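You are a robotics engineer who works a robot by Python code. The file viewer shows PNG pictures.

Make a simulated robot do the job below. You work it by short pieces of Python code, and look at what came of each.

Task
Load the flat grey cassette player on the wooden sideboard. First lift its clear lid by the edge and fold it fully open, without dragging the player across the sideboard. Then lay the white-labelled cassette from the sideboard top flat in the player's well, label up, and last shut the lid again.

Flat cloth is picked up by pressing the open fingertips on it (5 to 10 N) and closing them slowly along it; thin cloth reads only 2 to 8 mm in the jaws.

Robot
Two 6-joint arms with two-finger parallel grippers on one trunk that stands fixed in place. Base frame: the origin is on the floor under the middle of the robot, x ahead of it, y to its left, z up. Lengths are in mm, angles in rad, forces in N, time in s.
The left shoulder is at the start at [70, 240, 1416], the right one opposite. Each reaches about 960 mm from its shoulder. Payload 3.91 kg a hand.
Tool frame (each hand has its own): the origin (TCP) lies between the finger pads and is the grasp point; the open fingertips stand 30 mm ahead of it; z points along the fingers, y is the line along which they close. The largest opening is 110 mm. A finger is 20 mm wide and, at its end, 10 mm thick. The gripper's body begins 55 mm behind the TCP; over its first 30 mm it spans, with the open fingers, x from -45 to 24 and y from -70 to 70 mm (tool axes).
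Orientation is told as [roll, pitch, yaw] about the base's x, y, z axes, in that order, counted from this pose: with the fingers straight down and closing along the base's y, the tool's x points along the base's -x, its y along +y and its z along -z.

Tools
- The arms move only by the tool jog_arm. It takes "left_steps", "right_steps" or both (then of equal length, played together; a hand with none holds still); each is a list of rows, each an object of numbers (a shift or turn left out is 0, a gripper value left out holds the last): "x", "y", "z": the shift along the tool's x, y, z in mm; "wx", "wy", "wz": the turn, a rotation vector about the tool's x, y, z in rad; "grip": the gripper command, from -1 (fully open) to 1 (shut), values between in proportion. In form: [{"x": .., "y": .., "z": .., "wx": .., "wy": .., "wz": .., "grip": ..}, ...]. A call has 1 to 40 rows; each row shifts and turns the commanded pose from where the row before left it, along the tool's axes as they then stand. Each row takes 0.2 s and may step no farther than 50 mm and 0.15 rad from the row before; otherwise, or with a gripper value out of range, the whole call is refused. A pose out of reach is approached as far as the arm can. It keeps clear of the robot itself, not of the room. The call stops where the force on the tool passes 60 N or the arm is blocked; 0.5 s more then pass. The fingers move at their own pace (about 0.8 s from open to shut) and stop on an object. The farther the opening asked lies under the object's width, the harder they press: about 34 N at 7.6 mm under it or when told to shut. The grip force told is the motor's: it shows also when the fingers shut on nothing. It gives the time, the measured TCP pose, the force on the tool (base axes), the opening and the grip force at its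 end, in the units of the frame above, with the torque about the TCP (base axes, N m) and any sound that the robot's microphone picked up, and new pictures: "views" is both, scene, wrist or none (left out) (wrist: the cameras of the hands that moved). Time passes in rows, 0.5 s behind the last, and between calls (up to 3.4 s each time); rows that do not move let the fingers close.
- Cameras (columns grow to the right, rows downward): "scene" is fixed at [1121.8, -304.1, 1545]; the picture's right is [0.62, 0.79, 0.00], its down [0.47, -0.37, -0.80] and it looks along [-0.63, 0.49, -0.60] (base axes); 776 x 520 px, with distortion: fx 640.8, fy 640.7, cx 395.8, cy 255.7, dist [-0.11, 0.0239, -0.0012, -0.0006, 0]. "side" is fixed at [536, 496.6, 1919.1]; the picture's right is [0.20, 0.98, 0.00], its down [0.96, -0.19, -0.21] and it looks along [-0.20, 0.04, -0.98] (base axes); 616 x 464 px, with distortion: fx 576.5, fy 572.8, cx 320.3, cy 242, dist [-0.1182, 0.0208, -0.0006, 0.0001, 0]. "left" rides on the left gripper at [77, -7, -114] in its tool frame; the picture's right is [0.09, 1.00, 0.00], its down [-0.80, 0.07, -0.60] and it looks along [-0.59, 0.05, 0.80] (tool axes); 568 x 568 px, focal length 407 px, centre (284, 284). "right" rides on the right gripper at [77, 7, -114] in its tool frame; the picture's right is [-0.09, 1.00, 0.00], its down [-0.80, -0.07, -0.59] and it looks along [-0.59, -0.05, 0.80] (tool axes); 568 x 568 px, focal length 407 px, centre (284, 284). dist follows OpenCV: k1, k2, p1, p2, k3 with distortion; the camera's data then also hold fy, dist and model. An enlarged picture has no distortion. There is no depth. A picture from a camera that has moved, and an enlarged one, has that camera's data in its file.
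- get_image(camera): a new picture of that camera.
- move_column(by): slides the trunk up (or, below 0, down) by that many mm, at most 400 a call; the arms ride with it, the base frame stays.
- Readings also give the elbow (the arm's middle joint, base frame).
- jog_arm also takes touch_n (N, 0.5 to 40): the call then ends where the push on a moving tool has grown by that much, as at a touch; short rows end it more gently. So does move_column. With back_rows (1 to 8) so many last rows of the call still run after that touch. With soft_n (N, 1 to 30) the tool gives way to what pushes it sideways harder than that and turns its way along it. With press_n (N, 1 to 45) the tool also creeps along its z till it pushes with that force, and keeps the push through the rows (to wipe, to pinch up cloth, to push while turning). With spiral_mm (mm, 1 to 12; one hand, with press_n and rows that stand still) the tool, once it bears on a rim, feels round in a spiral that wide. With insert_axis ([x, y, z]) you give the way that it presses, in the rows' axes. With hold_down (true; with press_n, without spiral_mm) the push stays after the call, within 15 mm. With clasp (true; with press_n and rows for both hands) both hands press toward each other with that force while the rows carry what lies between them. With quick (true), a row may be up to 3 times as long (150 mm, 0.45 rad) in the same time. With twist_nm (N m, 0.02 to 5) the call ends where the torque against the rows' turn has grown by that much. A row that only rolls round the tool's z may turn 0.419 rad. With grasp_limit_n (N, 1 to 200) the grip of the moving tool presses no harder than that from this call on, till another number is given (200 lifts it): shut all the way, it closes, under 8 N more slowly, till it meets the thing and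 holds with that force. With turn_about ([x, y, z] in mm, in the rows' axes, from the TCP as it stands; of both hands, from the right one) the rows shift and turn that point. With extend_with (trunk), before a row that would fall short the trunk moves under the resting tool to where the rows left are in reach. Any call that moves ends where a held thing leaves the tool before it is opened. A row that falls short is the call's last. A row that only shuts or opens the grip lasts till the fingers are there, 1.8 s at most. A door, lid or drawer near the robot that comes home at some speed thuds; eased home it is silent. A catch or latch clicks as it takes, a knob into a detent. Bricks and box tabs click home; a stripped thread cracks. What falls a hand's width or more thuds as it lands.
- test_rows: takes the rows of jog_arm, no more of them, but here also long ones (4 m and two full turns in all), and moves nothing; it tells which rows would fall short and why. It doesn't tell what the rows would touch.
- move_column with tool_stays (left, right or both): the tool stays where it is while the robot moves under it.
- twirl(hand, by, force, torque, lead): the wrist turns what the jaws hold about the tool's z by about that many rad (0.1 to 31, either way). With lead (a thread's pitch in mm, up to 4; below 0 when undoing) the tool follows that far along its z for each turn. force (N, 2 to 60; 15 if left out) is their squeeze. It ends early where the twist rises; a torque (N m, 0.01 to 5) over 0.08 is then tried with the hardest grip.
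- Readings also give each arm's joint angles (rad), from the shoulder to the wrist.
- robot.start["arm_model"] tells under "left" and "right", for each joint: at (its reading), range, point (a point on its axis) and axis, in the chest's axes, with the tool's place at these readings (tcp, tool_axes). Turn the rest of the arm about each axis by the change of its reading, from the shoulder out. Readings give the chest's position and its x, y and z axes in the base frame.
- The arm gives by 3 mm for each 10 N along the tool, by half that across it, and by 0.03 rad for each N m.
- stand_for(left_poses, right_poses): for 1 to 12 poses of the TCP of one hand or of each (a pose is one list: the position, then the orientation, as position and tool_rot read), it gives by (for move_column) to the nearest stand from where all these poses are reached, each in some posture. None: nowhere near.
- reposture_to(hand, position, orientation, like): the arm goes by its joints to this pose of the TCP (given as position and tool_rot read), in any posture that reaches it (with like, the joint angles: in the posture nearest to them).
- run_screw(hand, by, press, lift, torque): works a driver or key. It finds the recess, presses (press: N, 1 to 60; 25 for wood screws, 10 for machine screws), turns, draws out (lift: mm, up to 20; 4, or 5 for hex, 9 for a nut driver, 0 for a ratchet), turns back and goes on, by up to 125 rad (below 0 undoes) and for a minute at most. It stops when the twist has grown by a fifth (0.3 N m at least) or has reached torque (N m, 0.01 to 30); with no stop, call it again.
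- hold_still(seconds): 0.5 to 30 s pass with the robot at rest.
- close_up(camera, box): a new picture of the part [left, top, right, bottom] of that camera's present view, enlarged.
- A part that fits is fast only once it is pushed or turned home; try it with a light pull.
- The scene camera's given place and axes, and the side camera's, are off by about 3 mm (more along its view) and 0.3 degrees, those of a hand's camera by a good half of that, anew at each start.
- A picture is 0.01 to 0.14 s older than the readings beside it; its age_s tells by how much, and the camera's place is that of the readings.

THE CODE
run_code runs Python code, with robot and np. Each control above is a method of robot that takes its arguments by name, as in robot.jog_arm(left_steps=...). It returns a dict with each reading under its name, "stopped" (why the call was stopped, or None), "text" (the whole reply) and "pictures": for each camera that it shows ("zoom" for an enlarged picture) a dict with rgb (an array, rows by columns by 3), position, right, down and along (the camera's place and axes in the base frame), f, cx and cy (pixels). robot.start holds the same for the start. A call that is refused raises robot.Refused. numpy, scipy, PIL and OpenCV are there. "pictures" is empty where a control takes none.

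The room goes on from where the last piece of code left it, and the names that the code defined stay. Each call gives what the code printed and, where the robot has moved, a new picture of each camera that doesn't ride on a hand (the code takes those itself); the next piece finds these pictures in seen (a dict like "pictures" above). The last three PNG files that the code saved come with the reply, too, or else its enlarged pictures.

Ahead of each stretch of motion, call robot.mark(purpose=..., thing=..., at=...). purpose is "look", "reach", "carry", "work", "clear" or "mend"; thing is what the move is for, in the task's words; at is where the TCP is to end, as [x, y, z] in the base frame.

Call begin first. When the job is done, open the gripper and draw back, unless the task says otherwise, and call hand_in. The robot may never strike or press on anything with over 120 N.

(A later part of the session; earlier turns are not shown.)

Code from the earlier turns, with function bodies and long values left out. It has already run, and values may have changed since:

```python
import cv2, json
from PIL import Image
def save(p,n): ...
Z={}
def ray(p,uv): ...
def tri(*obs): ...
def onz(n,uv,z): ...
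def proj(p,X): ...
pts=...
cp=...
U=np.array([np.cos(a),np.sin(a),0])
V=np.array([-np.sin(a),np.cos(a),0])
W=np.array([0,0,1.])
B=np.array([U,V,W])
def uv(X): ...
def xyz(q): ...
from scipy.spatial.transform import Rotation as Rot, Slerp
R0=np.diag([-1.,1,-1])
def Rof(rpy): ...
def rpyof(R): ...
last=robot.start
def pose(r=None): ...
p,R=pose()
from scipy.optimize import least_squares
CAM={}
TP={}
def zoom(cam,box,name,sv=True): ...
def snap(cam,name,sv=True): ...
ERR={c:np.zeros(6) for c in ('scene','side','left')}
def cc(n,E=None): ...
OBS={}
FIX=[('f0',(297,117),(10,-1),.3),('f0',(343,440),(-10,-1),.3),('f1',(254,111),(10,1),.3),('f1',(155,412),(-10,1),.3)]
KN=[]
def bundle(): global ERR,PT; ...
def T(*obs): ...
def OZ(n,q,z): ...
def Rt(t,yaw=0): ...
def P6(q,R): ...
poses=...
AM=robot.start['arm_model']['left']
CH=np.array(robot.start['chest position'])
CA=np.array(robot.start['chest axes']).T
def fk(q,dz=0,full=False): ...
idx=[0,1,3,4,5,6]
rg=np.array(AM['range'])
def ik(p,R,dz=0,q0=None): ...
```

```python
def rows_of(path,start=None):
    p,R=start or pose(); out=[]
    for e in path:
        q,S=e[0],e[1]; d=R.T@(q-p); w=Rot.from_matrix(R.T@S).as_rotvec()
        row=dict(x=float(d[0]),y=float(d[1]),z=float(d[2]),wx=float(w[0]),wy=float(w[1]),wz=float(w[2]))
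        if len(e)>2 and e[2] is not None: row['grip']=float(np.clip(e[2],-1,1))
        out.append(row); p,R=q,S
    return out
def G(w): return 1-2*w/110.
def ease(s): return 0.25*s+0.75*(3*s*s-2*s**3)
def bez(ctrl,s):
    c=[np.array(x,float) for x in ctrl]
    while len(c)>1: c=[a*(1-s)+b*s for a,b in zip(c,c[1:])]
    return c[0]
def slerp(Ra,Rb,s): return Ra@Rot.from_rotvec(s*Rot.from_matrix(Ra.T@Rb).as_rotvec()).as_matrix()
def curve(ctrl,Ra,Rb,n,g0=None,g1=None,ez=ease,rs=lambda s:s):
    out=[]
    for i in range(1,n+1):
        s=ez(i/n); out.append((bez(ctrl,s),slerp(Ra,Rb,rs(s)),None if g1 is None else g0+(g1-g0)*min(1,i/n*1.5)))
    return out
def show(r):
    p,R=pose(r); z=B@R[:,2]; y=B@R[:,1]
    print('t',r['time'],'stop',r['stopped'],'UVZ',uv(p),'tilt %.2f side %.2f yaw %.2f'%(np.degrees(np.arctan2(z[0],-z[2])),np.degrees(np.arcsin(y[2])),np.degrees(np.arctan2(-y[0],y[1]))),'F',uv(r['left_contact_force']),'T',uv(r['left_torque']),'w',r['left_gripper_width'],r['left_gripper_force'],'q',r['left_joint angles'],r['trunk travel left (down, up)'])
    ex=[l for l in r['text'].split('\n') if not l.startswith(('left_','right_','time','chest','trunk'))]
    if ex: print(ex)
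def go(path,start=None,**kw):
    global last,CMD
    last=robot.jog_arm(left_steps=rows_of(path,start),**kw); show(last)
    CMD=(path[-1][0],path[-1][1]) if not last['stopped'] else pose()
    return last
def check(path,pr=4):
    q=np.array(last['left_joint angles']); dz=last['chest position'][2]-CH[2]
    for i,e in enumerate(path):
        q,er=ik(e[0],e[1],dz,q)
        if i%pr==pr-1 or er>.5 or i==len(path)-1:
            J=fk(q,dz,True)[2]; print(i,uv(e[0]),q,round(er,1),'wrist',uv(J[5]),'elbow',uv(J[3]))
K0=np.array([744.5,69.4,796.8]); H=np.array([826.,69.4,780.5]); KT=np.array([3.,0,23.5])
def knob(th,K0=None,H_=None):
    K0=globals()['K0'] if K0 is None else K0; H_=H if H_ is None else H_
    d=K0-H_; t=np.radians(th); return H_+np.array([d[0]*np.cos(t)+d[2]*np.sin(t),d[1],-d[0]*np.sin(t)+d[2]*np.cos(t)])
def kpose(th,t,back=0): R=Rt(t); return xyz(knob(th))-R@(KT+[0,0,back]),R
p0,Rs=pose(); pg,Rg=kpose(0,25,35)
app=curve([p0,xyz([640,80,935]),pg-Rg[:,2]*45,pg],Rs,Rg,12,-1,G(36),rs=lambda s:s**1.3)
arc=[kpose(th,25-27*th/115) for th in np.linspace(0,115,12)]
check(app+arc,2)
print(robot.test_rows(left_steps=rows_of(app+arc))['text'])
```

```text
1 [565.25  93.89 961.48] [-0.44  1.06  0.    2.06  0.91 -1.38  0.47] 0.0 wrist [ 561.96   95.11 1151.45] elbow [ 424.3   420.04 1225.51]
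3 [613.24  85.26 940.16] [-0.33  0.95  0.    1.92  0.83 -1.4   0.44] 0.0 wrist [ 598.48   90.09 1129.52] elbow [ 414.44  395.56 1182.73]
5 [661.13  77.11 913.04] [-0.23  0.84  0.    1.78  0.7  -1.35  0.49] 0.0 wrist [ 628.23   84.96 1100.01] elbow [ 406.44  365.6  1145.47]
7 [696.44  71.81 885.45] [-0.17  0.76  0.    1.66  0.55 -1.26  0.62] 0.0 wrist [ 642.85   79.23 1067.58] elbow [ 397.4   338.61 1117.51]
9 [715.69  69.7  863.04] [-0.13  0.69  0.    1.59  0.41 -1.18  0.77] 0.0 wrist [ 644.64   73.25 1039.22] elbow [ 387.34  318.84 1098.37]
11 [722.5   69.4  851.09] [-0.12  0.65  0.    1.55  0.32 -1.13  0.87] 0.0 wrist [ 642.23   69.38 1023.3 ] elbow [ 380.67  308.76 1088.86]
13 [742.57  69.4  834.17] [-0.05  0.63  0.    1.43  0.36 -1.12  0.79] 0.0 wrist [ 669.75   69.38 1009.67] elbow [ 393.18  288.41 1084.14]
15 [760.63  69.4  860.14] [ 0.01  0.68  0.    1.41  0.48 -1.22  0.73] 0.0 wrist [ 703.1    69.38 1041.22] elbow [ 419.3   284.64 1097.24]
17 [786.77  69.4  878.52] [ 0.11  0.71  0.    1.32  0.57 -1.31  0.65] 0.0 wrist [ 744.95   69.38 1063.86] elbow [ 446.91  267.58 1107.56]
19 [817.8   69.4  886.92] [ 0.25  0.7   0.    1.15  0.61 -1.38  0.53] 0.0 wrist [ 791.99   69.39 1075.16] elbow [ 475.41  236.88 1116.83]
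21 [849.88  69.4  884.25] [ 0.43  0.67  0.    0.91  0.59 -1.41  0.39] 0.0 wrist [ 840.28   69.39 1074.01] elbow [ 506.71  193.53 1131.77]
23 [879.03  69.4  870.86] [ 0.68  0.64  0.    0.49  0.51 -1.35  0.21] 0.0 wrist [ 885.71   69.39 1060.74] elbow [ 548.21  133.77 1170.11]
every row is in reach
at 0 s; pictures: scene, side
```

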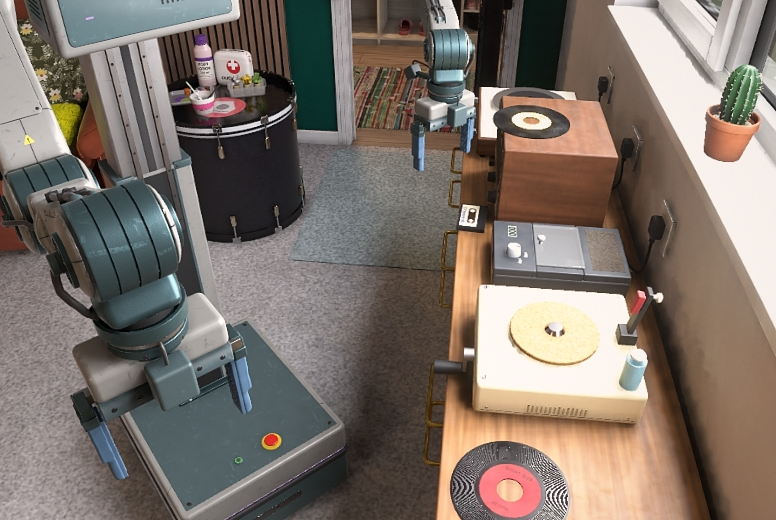

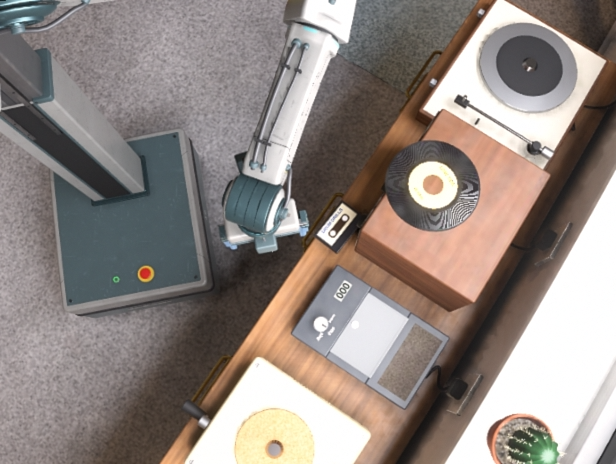

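```python
robot.mark(purpose='reach',thing="clear lid's edge",at=[float(v) for v in kpose(0,25)[0]])
go(app)
snap('left','l1')
c=proj(cc('l1'),xyz(K0)); print(c)
zoom('left',[c[0]-90,c[1]-70,c[0]+90,c[1]+110],'d0')
zoom('scene',[495,195,585,262],'d1')
```

```text
t 3.6 stop None UVZ [720.59  69.1  852.1 ] tilt 24.98 side -0.16 yaw 0.09 F [-0.71 -0.28  0.4 ] T [-0.01  0.    0.  ] w 36.0 0.1 q [-0.138, 0.66, 0.0, 1.574, 0.323, -1.136, 0.887] [-911.0, 29.0]
["left joints allow a turn about the tool's z of: [3.84, -2.094]"]
[277.34 185.85]
at 4 s; pictures: scene, side, l1.png, d0.png, d1.png
```

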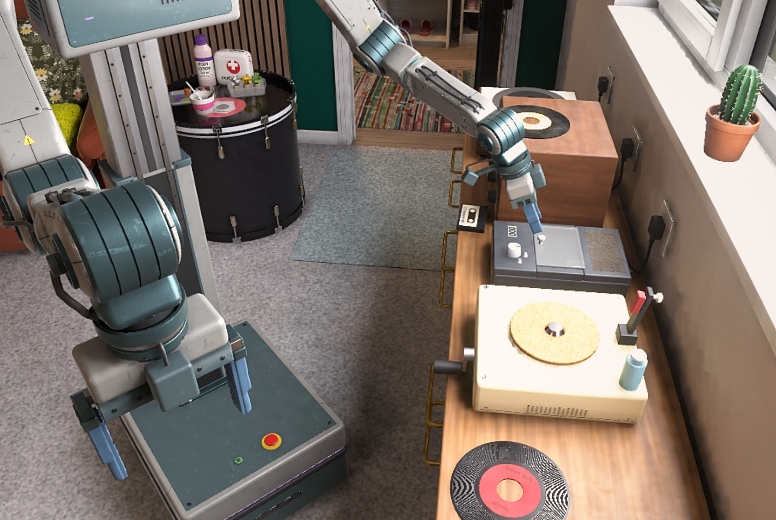

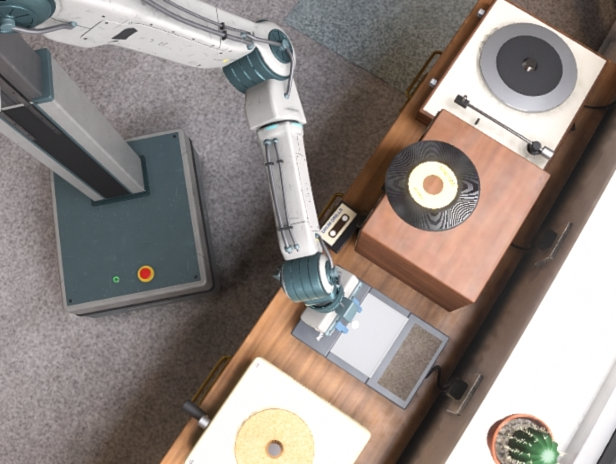

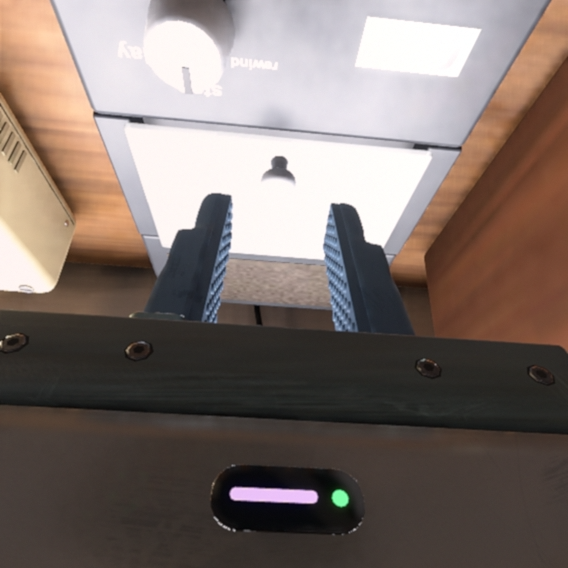

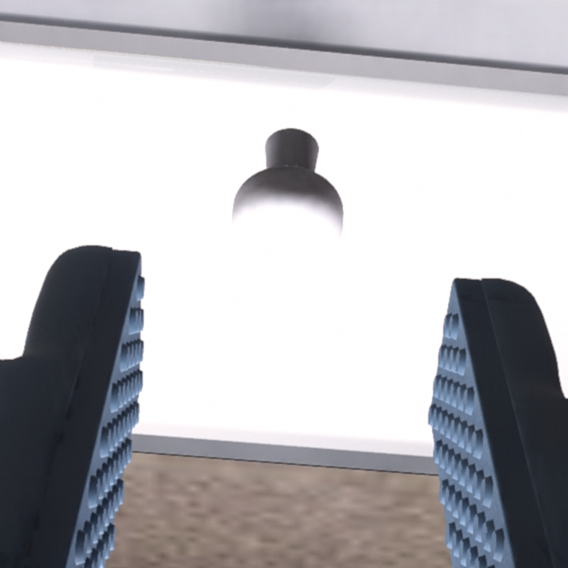

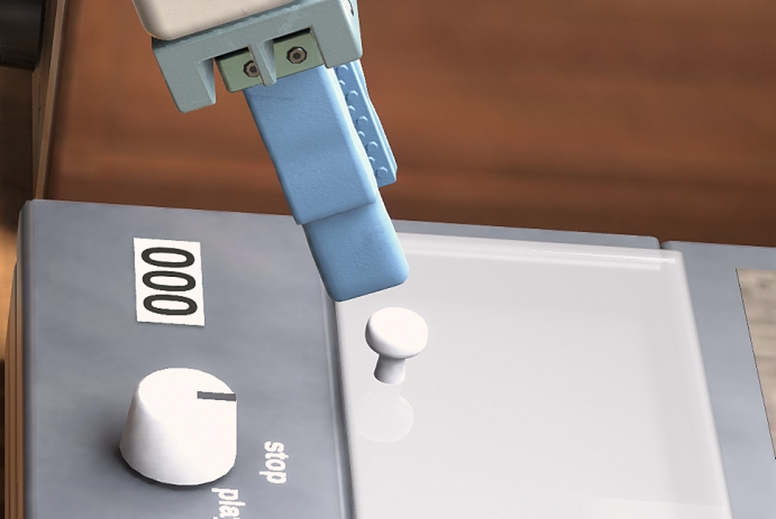

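```python
OBS['stem'].append(('d0',(292,149),.3)); OBS['head'].append(('d0',(288,216),.5))
FIX+= [('d0',(141,251),(10,-18),.3),('d0',(453,278),(10,18),.3)]
p,R=pose()
for t in [(-10,20,30),(-10,-28,30),(10,-28,30),(-10,-20,30)]: print(t,proj(cc('d1'),p+R@np.array(t)))
zoom('left',[340,0,500,160],'d2');zoom('left',[80,100,250,270],'d3')
bundle()
```

```text
(-10, 20, 30) [399.99 190.3 ]
(-10, -28, 30) [412.53 294.38]
(10, -28, 30) [335.87 316.94]
(-10, -20, 30) [410.38 276.59]
cost 19.937967529671084 116 fing [-0.01  0.38]
scene [-0.05  0.45  0.  ] [-0.03 -0.12  0.08]
side [-0.21 -0.64  0.61] [ 0.09 -0.   -0.06]
left [2.4  0.9  1.13] [ 0.07  0.04 -0.03]
pFF [649.83 153.11 773.61]
pFN [649.8  -14.44 773.28]
pBN [916.38 -14.12 772.04]
pBF [916.98 152.69 773.89]
lFF [733.38 139.77 779.39]
lFN [733.11  -0.33 777.86]
lHN [826.92   0.08 780.07]
lHF [827.05 139.3  779.94]
h1 [605.08 252.95 732.09]
h2 [601.98 211.1  731.77]
labFF [582.1  277.89 731.82]
labFN [575.42 189.5  732.2 ]
labBN [615.04 186.8  731.92]
labBF [621.63 274.7  731.96]
head [744.42  69.39 795.36]
stem [744.3   69.42 781.99]
at 4 s; pictures: d2.png, d3.png
```

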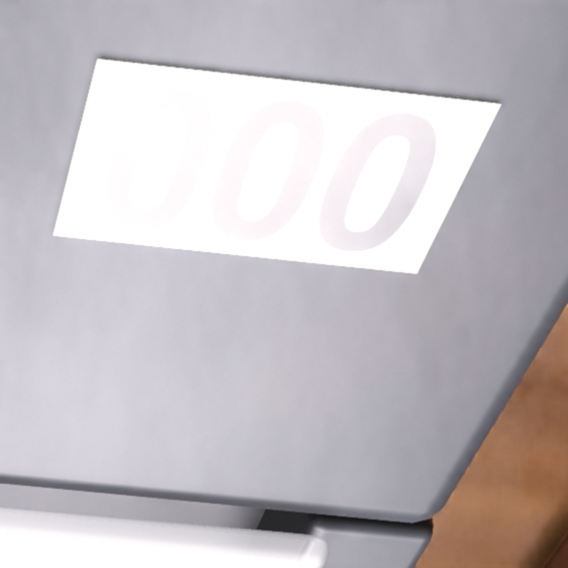

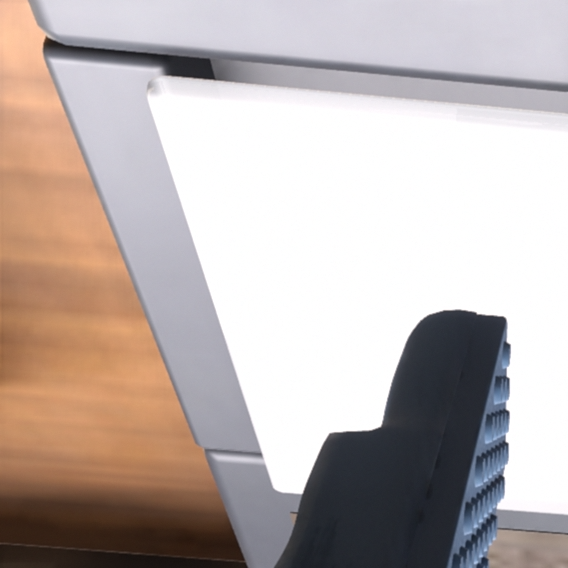

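```python
OBS['ctFN']=[('d2',(97,58),.2),('d1',(138,321),.3),('z0',(202,117),.7)]
OBS['ctFF']=[('d2',(501,103),.2),('d1',(134,238),.3),('z0',(235,70),.7)]
OBS['ctBF']=[('d2',(416,274),.2),('d1',(199,242),.3),('z0',(255,85),.7)]
OBS['ctBN']=[('d2',(52,236),.2),('d1',(204,326),.3),('z0',(223,131),.7)]
OBS['ctFN'].append(('c5',(359,286),.4));OBS['ctBN'].append(('c5',(389,322),.4))
OBS['lFN'].append(('d3',(150,92),.6));OBS['lHN'].append(('d3',(276,490),.6));OBS['lFF'].append(('d2',(323,552),.6))
KN=[('d1',(396,182),(-10,19.7,30),.5)]
PERR={}
def pk(n): return tuple(np.round(TP[n][0],1))
def tp(n,PE=None):
    PE=PERR if PE is None else PE; e=PE.get(pk(n),np.zeros(6)); p,R=TP[n]
    return p+e[:3],Rot.from_rotvec(e[3:]).as_matrix()@R
def cc(n,E=None,PE=None):
    E=E or ERR; p=dict(Z[n]); e=E[CAM[n]]
    A=np.array([p['right'],p['down'],p['along']]).T
    u_,_,vt=np.linalg.svd(A); A=u_@vt
    p['position']=np.array(p['position'])+A@e[:3]; A=A@Rot.from_rotvec(e[3:]).as_matrix()
    if CAM[n]=='left':
        p0,R0_=TP[n];p1,R1=tp(n,PE);D=R1@R0_.T;p['position']=p1+D@(p['position']-p0);A=D@A
    p['right'],p['down'],p['along']=A.T
    return p
def bundle(ref,showk=None):
    global ERR,PT,PERR
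    keys=list(OBS); X0=np.array([tri(*[(n,q) for n,q,s in OBS[k]])[0] for k in keys])
    pks=sorted({pk(n) for k in keys for n,q,s in OBS[k] if CAM[n]=='left'}-{pk(ref)}); m=20+6*len(pks)
    sig=np.array([3,3,5,.0052,.0052,.0052]*2+[1.7,1.7,2.5,.003,.003,.003])*0.8; ps=np.array([2,2,2,.004,.004,.004])
    def un(x): return {'scene':x[:6]*sig[:6],'side':x[6:12]*sig[6:12],'left':x[12:18]*sig[12:]},{k:x[20+6*i:26+6*i]*ps for i,k in enumerate(pks)}
    def f(x):
        E,PE=un(x); C={}
        def res(n,q,X,s):
            if n not in C: C[n]=cc(n,E,PE)
            c=C[n]; return (proj(c,X)-np.array(q))*((X-c['position'])@c['along'])/c['f']/s
        out=[x[:18],[x[18]/2,x[19]/.5],x[20:m]]
        for k,X in zip(keys,x[m:].reshape(-1,3)+X0):
            for n,q,s in OBS[k]: out.append(res(n,q,X,s))
        for n,q,(fx,sy),s in FIX:
            p,R=tp(n,PE); out.append(res(n,q,p+R@np.array([fx,np.sign(sy)*((55 if abs(sy)==1 else abs(sy))+1.7+x[18]),30+x[19]]),s))
        for n,q,t,s in KN:
            p,R=tp(n,PE); out.append(res(n,q,p+R@np.array(t),s))
        return np.concatenate(out)
    s=least_squares(f,np.zeros(m+X0.size),loss='soft_l1',max_nfev=40); x=s.x
    ERR,PERR=un(x)
    PT={k:X for k,X in zip(keys,x[m:].reshape(-1,3)+X0)}
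    print('cost',s.cost,len(s.fun),'fing',x[18:20])
    for c in ERR: print(c,ERR[c][:3],np.degrees(ERR[c][3:]))
    for c in PERR: print(uv(c),uv(PERR[c][:3]),np.degrees(uv(PERR[c][3:])))
    for k in (showk or PT): print(k,uv(PT[k]))
bundle('d0')
```

```text
cost 24.8672833609821 158 fing [-0.38  0.14]
scene [-0.01  0.35 -1.15] [-0.08 -0.08  0.04]
side [-0.03 -0.51 -0.41] [ 0.08  0.05 -0.05]
left [2.23 0.54 1.97] [-0.04  0.09  0.03]
[536.09  99.26 972.6 ] [-0.1   1.13 -0.31] [-0.02 -0.02 -0.02]
pFF [650.97 153.68 772.31]
pFN [650.88 -14.19 772.09]
pBN [917.92 -14.06 771.37]
pBF [918.58 153.05 773.07]
lFF [734.82 139.34 779.04]
lFN [734.75  -0.45 778.69]
lHN [828.32  -0.15 780.23]
lHF [828.5  139.67 779.01]
h1 [606.24 253.7  730.63]
h2 [603.11 211.79 730.31]
labFF [583.2  278.73 730.28]
labFN [576.49 190.17 730.72]
labBN [616.19 187.44 730.49]
labBF [622.82 275.47 730.52]
head [745.7   69.66 794.4 ]
stem [745.59  69.64 781.03]
ctFN [680.34  94.98 775.07]
ctFF [680.69 135.81 774.46]
ctBF [698.58 135.31 775.1 ]
ctBN [698.49  94.89 775.08]
at 4 s; pictures: none, as the robot has not moved
```

```python
def resid():
    for k in OBS:
        for n,q,s in OBS[k]:
            c=cc(n);X=PT[k];e=(proj(c,X)-np.array(q))*((X-c['position'])@c['along'])/c['f']
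            if np.linalg.norm(e)>1.2*s: print(k,n,e)
    for n,q,(fx,sy),s in FIX:
        p,R=tp(n);o,d=ray(cc(n),q);o=R.T@(o-p);d=R.T@d;print(n,fx,sy,o+d*(30-o[2])/d[2])
    for n,q,t,s in KN:
        p,R=tp(n);o,d=ray(cc(n),q);o=R.T@(o-p);d=R.T@d;print(n,t,o+d*(t[1]-o[1])/d[1])
resid()
for n in ('f0','d0'):
    p,R=TP[n];print(R.T@(Z[n]['position']-p),R.T@Z[n]['along']*100,R.T@Z[n]['right']*100,Z[n]['f'],Z[n]['cx'],Z[n]['cy'])
zoom('scene',[525,210,555,245],'d4');zoom('side',[325,290,375,340],'d5')
p,R=pose()
from PIL import ImageDraw
def overlay(n,pts_,out=None):
    im=Image.fromarray(Z[n]['rgb']);d=ImageDraw.Draw(im)
    for X in pts_:
        u,v=proj(cc(n),X);d.ellipse([u-2,v-2,u+2,v+2],fill=(255,0,0))
    im.save((out or n)+'.png')
fp=[p+R@np.array([x,y,30]) for x in (-10,10) for y in (-28,-19.5,19.5,28)]
overlay('d4',fp+[PT['head'],PT['stem']]);overlay('d5',fp+[PT['head']])
```

```text
pFN z1 [ 1.23 -0.26]
pFN c5 [-1.4  -0.54]
lFN z1 [ 0.68 -1.18]
ctFN d1 [-0.52  0.06]
f0 10 -1 [ 10.03 -56.46  30.  ]
f0 -10 -1 [ -9.41 -56.43  30.  ]
f1 10 1 [10.13 55.97 30.  ]
f1 -10 1 [-9.39 55.94 30.  ]
d0 10 -18 [  9.46 -17.41  30.  ]
d0 10 18 [ 9.25 20.63 30.  ]
d1 (-10, 19.7, 30) [-9.76 19.7  29.81]
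[  77.95   -7.82 -115.26] [-59.4    5.25  80.28] [ 8.91 99.6   0.08] 2892.5 1377.4 809.4
[  77.04   -5.6  -116.3 ] [-59.1    5.03  80.51] [ 8.69 99.63  0.15] 1285.6 306.1 533.3
at 4 s; pictures: d4.png, d5.png
```

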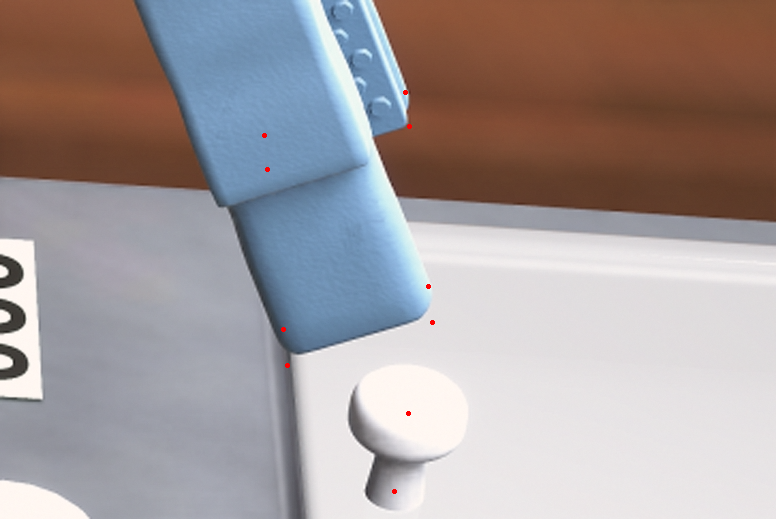

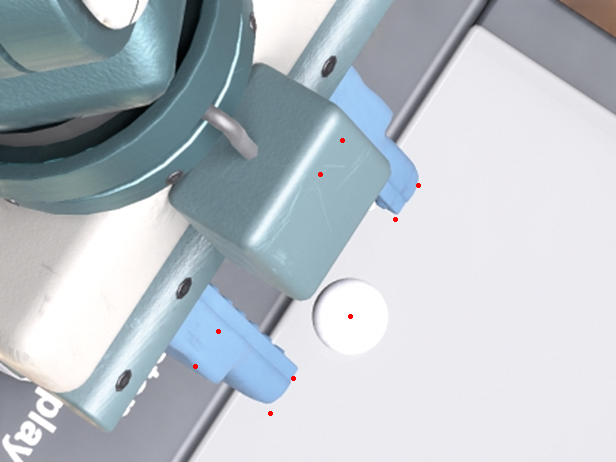

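```python
Am=np.mean([TP[n][1].T@np.array([Z[n]['right'],Z[n]['down'],Z[n]['along']]).T for n in ('f0','d0')],0);u_,_,vt=np.linalg.svd(Am);Am=u_@vt
Cm=np.array([77,-7,-114.])
def cc(n,E=None,PE=None):
    E=E or ERR; p=dict(Z[n]); e=E[CAM[n]]
    if CAM[n]=='left':
        p1,R1=tp(n,PE);A=R1@Am;pos=p1+R1@Cm
    else:
        A=np.array([p['right'],p['down'],p['along']]).T;u_,_,vt=np.linalg.svd(A);A=u_@vt;pos=np.array(p['position'])
    p['position']=pos+A@e[:3]; A=A@Rot.from_rotvec(e[3:]).as_matrix()
    p['right'],p['down'],p['along']=A.T
    return p
KN=[('d4',(408,124),(-10,19.3,30),.4),('d5',(397,214),(-10,19.3,30),.4),('d5',(298,371),(-10,-19.3,30),.4)]
OBS['pFN']=OBS['pFN'][:2]
bundle('d0');resid()
p,R=pose();print('head in tool',R.T@(PT['head']-p))
for n in ('f0','d0'):
    A=np.array([Z[n]['right'],Z[n]['down'],Z[n]['along']]).T; Rr=A@Am.T; print(n,uv(Z[n]['position']-Rr@Cm),uv(TP[n][0]))
```

```text
cost 11.845625037237582 160 fing [-0.74 -0.22]
scene [-0.37  0.4  -1.43] [-0.12 -0.07  0.01]
side [ 0.14 -0.4   0.32] [ 0.01 -0.   -0.05]
left [2.16 0.98 0.96] [-0.07  0.01  0.04]
[536.09  99.26 972.6 ] [ 0.1  -0.13 -0.08] [-0.11 -0.01  0.08]
pFF [651.11 151.92 772.31]
pFN [650.38 -15.95 771.77]
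pBN [917.86 -15.61 771.57]
pBF [918.48 151.34 773.18]
lFF [734.84 137.47 778.99]
lFN [734.89  -1.81 778.47]
lHN [828.35  -1.57 780.11]
lHF [828.48 137.98 779.07]
h1 [606.41 251.75 730.61]
h2 [603.3  209.9  730.31]
labFF [583.38 276.77 730.21]
labFN [576.71 188.32 730.71]
labBN [616.35 185.58 730.49]
labBF [622.97 273.49 730.48]
head [745.74  68.07 794.36]
stem [745.58  68.04 781.  ]
ctFN [680.5   93.23 775.13]
ctFF [680.74 133.66 774.73]
ctBF [698.6  133.24 775.27]
ctBN [698.56  93.14 775.14]
lFN z1 [ 0.73 -1.06]
ctFN d1 [-0.43  0.07]
ctFF z0 [-0.84  0.09]
f0 10 -1 [  9.73 -56.03  30.  ]
f0 -10 -1 [ -9.66 -56.03  30.  ]
f1 10 1 [ 9.68 56.16 30.  ]
f1 -10 1 [-9.77 56.08 30.  ]
d0 10 -18 [  9.77 -18.86  30.  ]
d0 10 18 [ 9.58 18.91 30.  ]
d4 (-10, 19.3, 30) [-9.76 19.3  30.45]
d5 (-10, 19.3, 30) [-8.52 19.3  32.36]
d5 (-10, -19.3, 30) [-10.27 -19.3   29.54]
head in tool [ 1.59 -0.92 62.96]
f0 [535.1   99.31 974.01] [536.09  99.26 972.6 ]
d0 [719.44  70.35 853.94] [720.59  69.1  852.1 ]
at 4 s; pictures: none, as the robot has not moved
```

```python
K0=np.array([745.7,68.1,794.4]); H=np.array([827.5,68.1,778.]); KT=np.array([3.,0,22.5])
p,R=pose(); pg,Rg=kpose(0,25)
go(curve([p,pg],R,Rg,5,G(36),G(28)))
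zoom('scene',[522,215,562,255],'e0');zoom('left',[220,160,340,280],'e1')
print(proj(cc('e1'),pose()[0]+pose()[1]@KT))
```

```text
t 5.0 stop None UVZ [738.98  67.94 817.5 ] tilt 25.21 side -0.10 yaw -0.06 F [ 0.07  0.07 -0.3 ] T [ 0.01 -0.01  0.02] w 28.0 0.2 q [-0.075, 0.604, 0.0, 1.424, 0.295, -1.051, 0.817] [-911.0, 29.0]
["left joints allow a turn about the tool's z of: [3.665, -2.094]"]
[282.97 302.02]
at 5 s; pictures: scene, side, e0.png, e1.png
```

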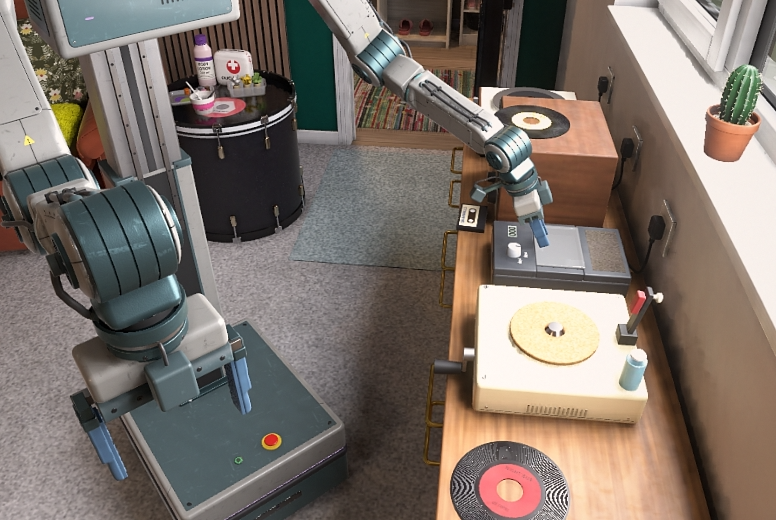

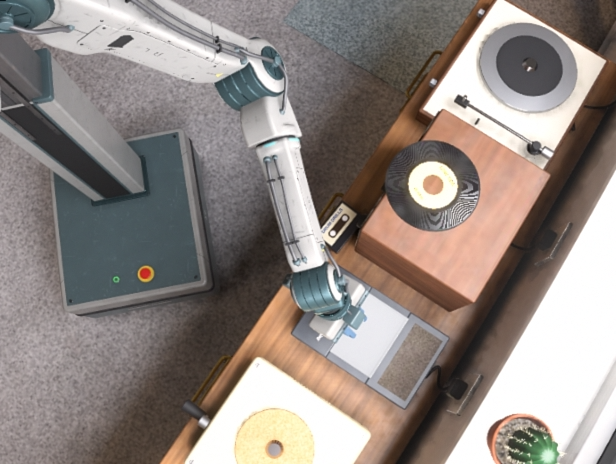

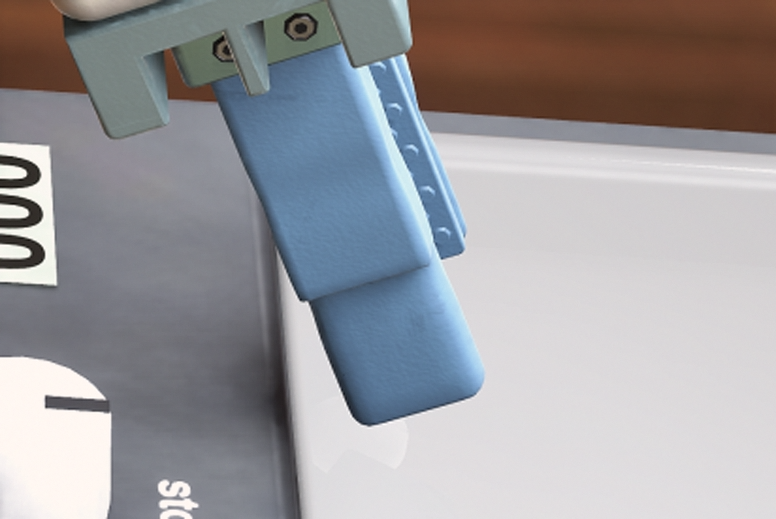

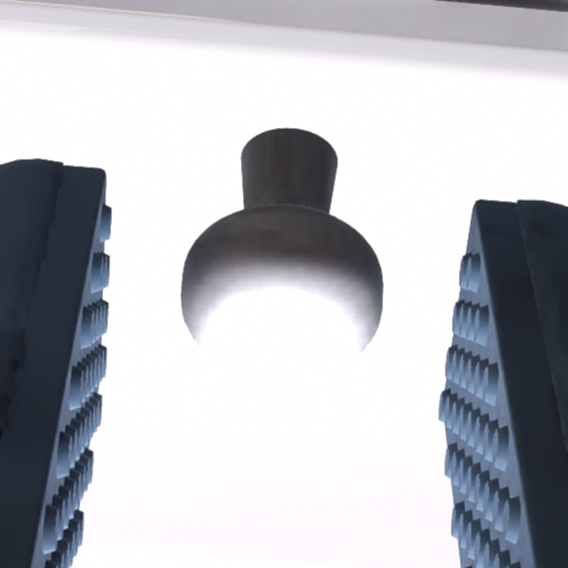

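```python
last=robot.jog_arm(left_steps=[{'grip':1}],grasp_limit_n=6);show(last)
def tl(th): return 25-25*th/110
robot.mark(purpose='work',thing='clear lid',at=[float(v) for v in kpose(110,0)[0]])
if 12<last['left_gripper_width']<19:
    go([kpose(th,tl(th)) for th in (2,5,9,14,20,26,32,37,40)],start=CMD,touch_n=5)
zoom('scene',[490,170,640,295],'e2');snap('left','e3')
```

```text
t 6.9 stop None UVZ [739.19  67.72 817.7 ] tilt 25.32 side -0.10 yaw 0.00 F [-0.28  0.28  2.8 ] T [-0.01 -0.01  0.02] w 15.5 6.9 q [-0.073, 0.604, 0.0, 1.422, 0.29, -1.049, 0.819] [-911.0, 29.0]
["left joints allow a turn about the tool's z of: [3.665, -2.094]"]
t 10.0 stop None UVZ [771.22  68.73 869.5 ] tilt 15.93 side 0.00 yaw -0.07 F [-1.06 -0.63  1.3 ] T [-0.01  0.09  0.01] w 15.6 6.9 q [0.042, 0.7, 0.0, 1.393, 0.522, -1.258, 0.707] [-911.0, 29.0]
["left joints allow a turn about the tool's z of: [3.665, -2.269]"]
at 10 s; pictures: scene, side, e2.png, e3.png
```

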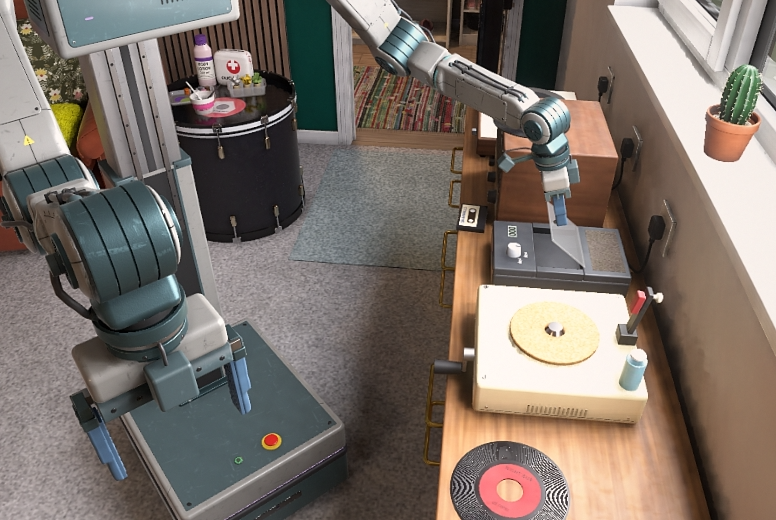

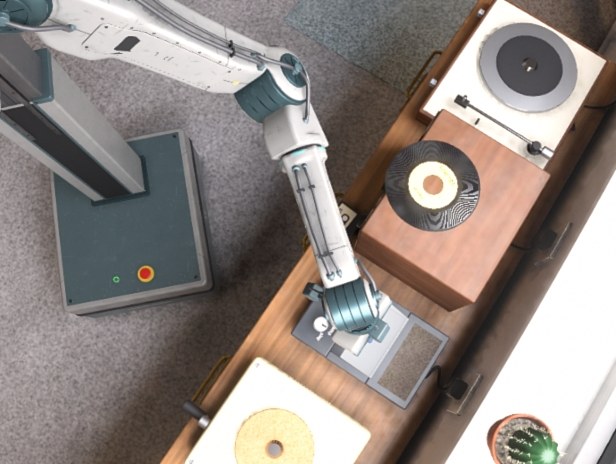

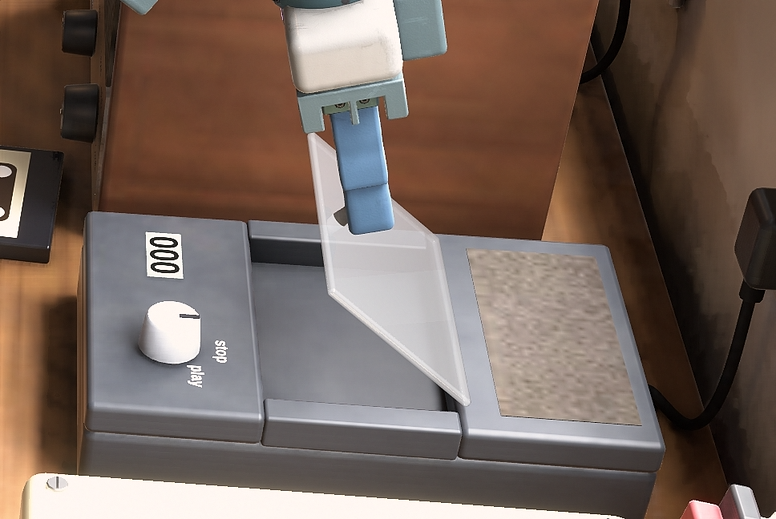

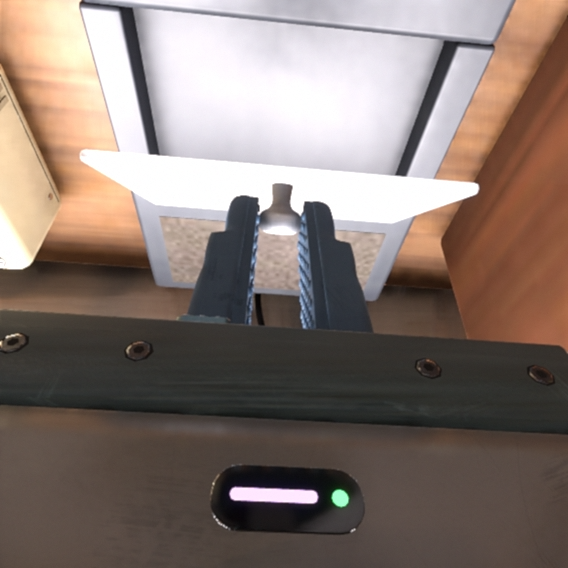

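```python
def OV(n,q,v):
    o,d=ray(cc(n),q);o=uv(o);d=uv(d);return o+d*(v-o[1])/d[1]
zoom('scene',[520,215,600,280],'g1');zoom('scene',[565,255,600,282],'g2');zoom('left',[220,160,340,280],'g3')
def shift(na,nb,box):
    a=cv2.cvtColor(Z[na]['rgb'],cv2.COLOR_RGB2GRAY).astype(np.float32)[box[1]:box[3],box[0]:box[2]];b=cv2.cvtColor(Z[nb]['rgb'],cv2.COLOR_RGB2GRAY).astype(np.float32)[box[1]:box[3],box[0]:box[2]]
    return np.array(cv2.phaseCorrelate(a,b,cv2.createHanningWindow(a.shape[::-1],cv2.CV_32F))[0])
def moved():
    zoom('scene',[480,195,640,305],'mv',False); print('player shift mm',shift('z1','mv',[50,200,240,400])*.43,shift('z1','mv',[620,280,750,430])*.43)
moved()
```

```text
player shift mm [ 0.02 -0.  ] [ 0.24 -0.01]
at 10 s; pictures: g1.png, g2.png, g3.png
```

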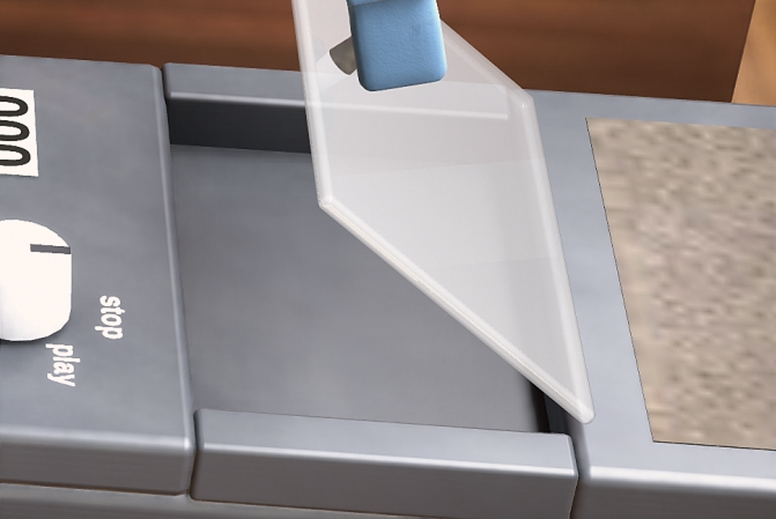

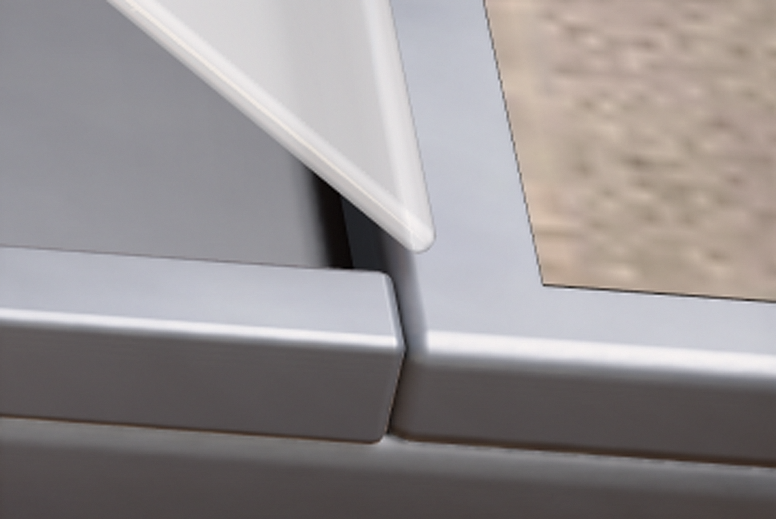

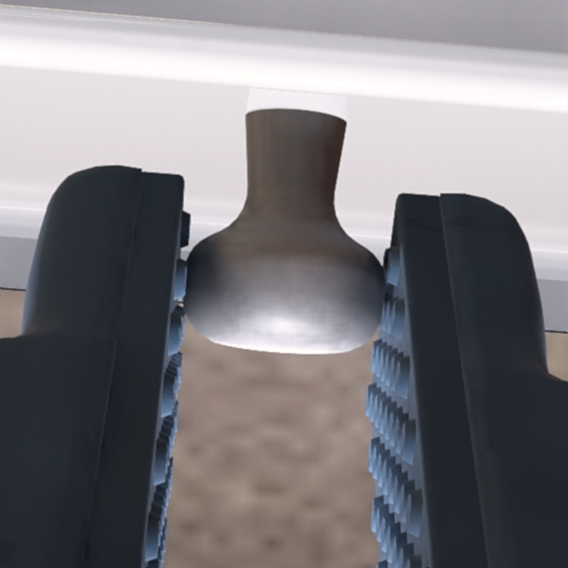

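```python
A0=np.array([OV('c1',(417,250),-1.7),OV('a1',(202,396),-1.7)])[:,[0,2]];A1=np.array([OV('g2',(422,238),-1.7),OV('g1',(324,203),-1.7)])[:,[0,2]]
d0=A0[1]-A0[0];d1=A1[1]-A1[0];th=np.arctan2(d1[1],-d1[0])-np.arctan2(d0[1],-d0[0]);print(A0,A1,np.degrees(th),np.linalg.norm(d0),np.linalg.norm(d1))
Rm=np.array([[np.cos(th),np.sin(th)],[-np.sin(th),np.cos(th)]])
for i in (0,1): print(np.linalg.solve(np.eye(2)-Rm,A1[i]-Rm@A0[i]))
print('well top',OZ('g1',(200,409),774.3),OZ('g1',(570,434),774.3),OZ('g1',(170,95),774.3),OZ('g1',(505,116),774.3))
print(OZ('e3',(122,8),774.3),OZ('e3',(457,44),774.3),OZ('e3',(149,153),774.3),OZ('e3',(406,175),774.3),OZ('e3',(290,24),774.3))
print('floor',OV('g1',(172,143),OZ('g1',(170,95),774.3)[1]))
for z in (758,756,754): print(OZ('e3',(134,8),z),OZ('e3',(444,41),z))
```

```text
[[827.44 778.92]
 [735.14 778.71]] [[827.73 780.96]
 [755.96 839.02]] 39.10048986837807 92.29600274977382 92.31459553869382
[830.46 779.53]
[830.47 779.56]
well top [735.26  -1.25 774.3 ] [824.83  -0.79 774.3 ] [735.21 136.33 774.3 ] [823.47 136.69 774.3 ]
[733.96   0.59 774.3 ] [734.56 137.3  774.3 ] [801.   -0.7 774.3] [801.07 137.39 774.3 ] [733.51  67.54 774.3 ]
floor [737.73 136.33 758.77]
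[739.41   0.16 758.  ] [739.87 137.5  758.  ]
[740.14  -0.48 756.  ] [740.6  138.23 756.  ]
[740.86  -1.12 754.  ] [741.32 138.96 754.  ]
at 10 s; pictures: none, as the robot has not moved
```

```python
H=np.array([830.3,68.1,779.2])
off=CMD[0]-kpose(39.1,tl(40))[0];print(uv(off))
ths=[42,47,53,60,67,73,79,84,87,89]
path=[]
for i,th in enumerate(ths):
    p_,R_=kpose(th,tl(th)); path.append((p_+off*max(0.3,1-(i+1)/5),R_))
go(path,start=CMD,touch_n=4)
moved()
zoom('scene',[480,60,700,295],'e2');snap('left','e4');zoom('scene',[540,185,640,280],'e5')
```

```text
[ 1.15 -0.   -1.21]
t 13.7 stop None UVZ [846.24  68.24 889.2 ] tilt 4.87 side 0.23 yaw -0.22 F [ 0.78 -1.34  0.4 ] T [-0.08  0.    0.03] w 15.6 7.3 q [0.367, 0.689, 0.0, 1.002, 0.6, -1.407, 0.436] [-911.0, 29.0]
["left joints allow a turn about the tool's z of: [3.316, -2.443]"]
player shift mm [ 0.01 -0.  ] [ 0.25 -0.02]
at 14 s; pictures: scene, side, e2.png, e4.png, e5.png
```

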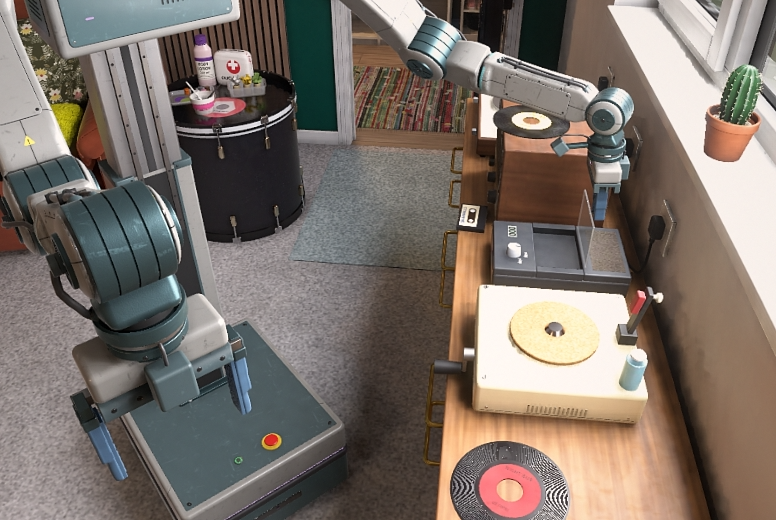

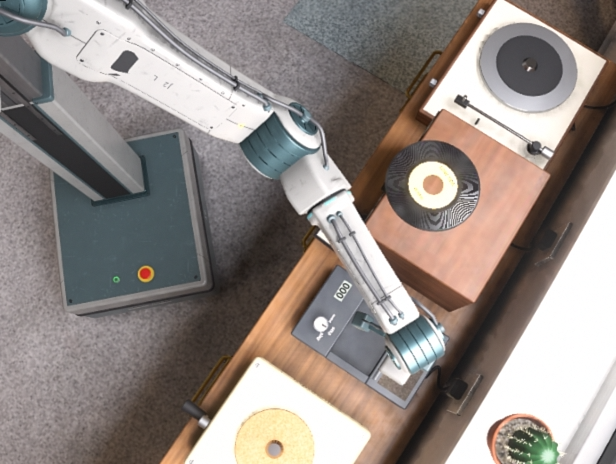

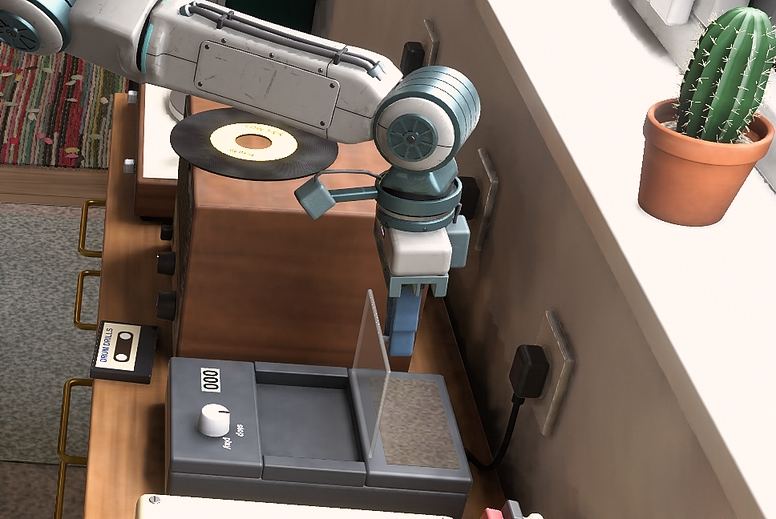

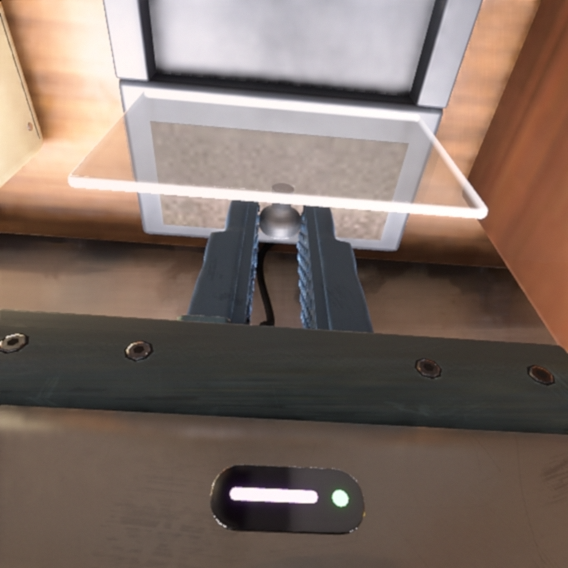

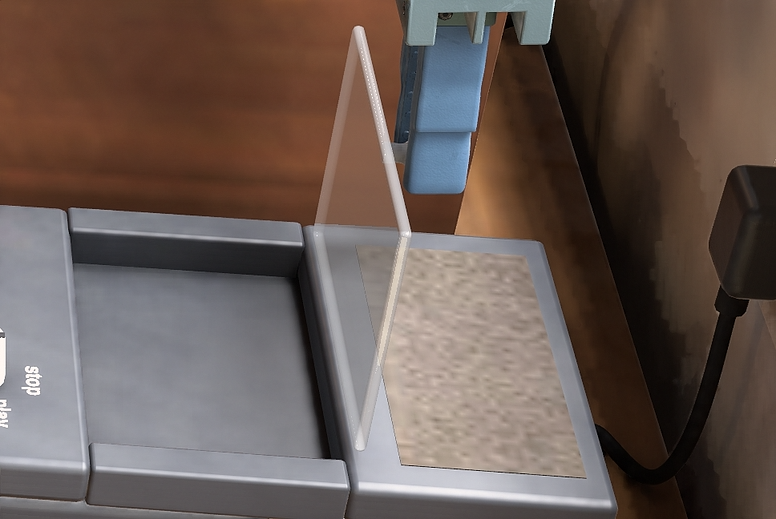

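```python
path=[]
for th in np.arange(89.8,113,0.8):
    p_,R_=kpose(th,max(0,tl(th))); path.append((p_+off*0.3,R_))
go(path,start=CMD,touch_n=1.8)
moved()
p,R=pose();k=uv(p+R@KT)-H;print(np.degrees(np.arctan2(k[2],-k[0])-np.arctan2(15.2,84.6)),np.linalg.norm(k))
zoom('scene',[480,60,700,295],'e2');snap('left','e6');zoom('scene',[540,185,640,280],'e7')
```

```text
t 16.0 stop stopped in row 9 (left hand): the force on the tool changed by as much as was asked; the commanded pose now lies on the row's line, as far along as the tool got UVZ [854.44  66.82 887.9 ] tilt 3.73 side 0.23 yaw -0.34 F [1.13 0.99 0.6 ] T [ 0.06 -0.01  0.02] w 15.5 7.2 q [0.415, 0.679, 0.0, 0.932, 0.588, -1.408, 0.398] [-911.0, 29.0]
["left joints allow a turn about the tool's z of: [3.316, -2.618]", "stopped in row 9 (left hand): the force on the tool changed by as much as was asked; the commanded pose now lies on the row's line, as far along as the tool got"]
player shift mm [ 0.02 -0.  ] [ 0.25 -0.03]
94.53754607313846 88.98218391587424
at 16 s; pictures: scene, side, e2.png, e6.png, e7.png
```

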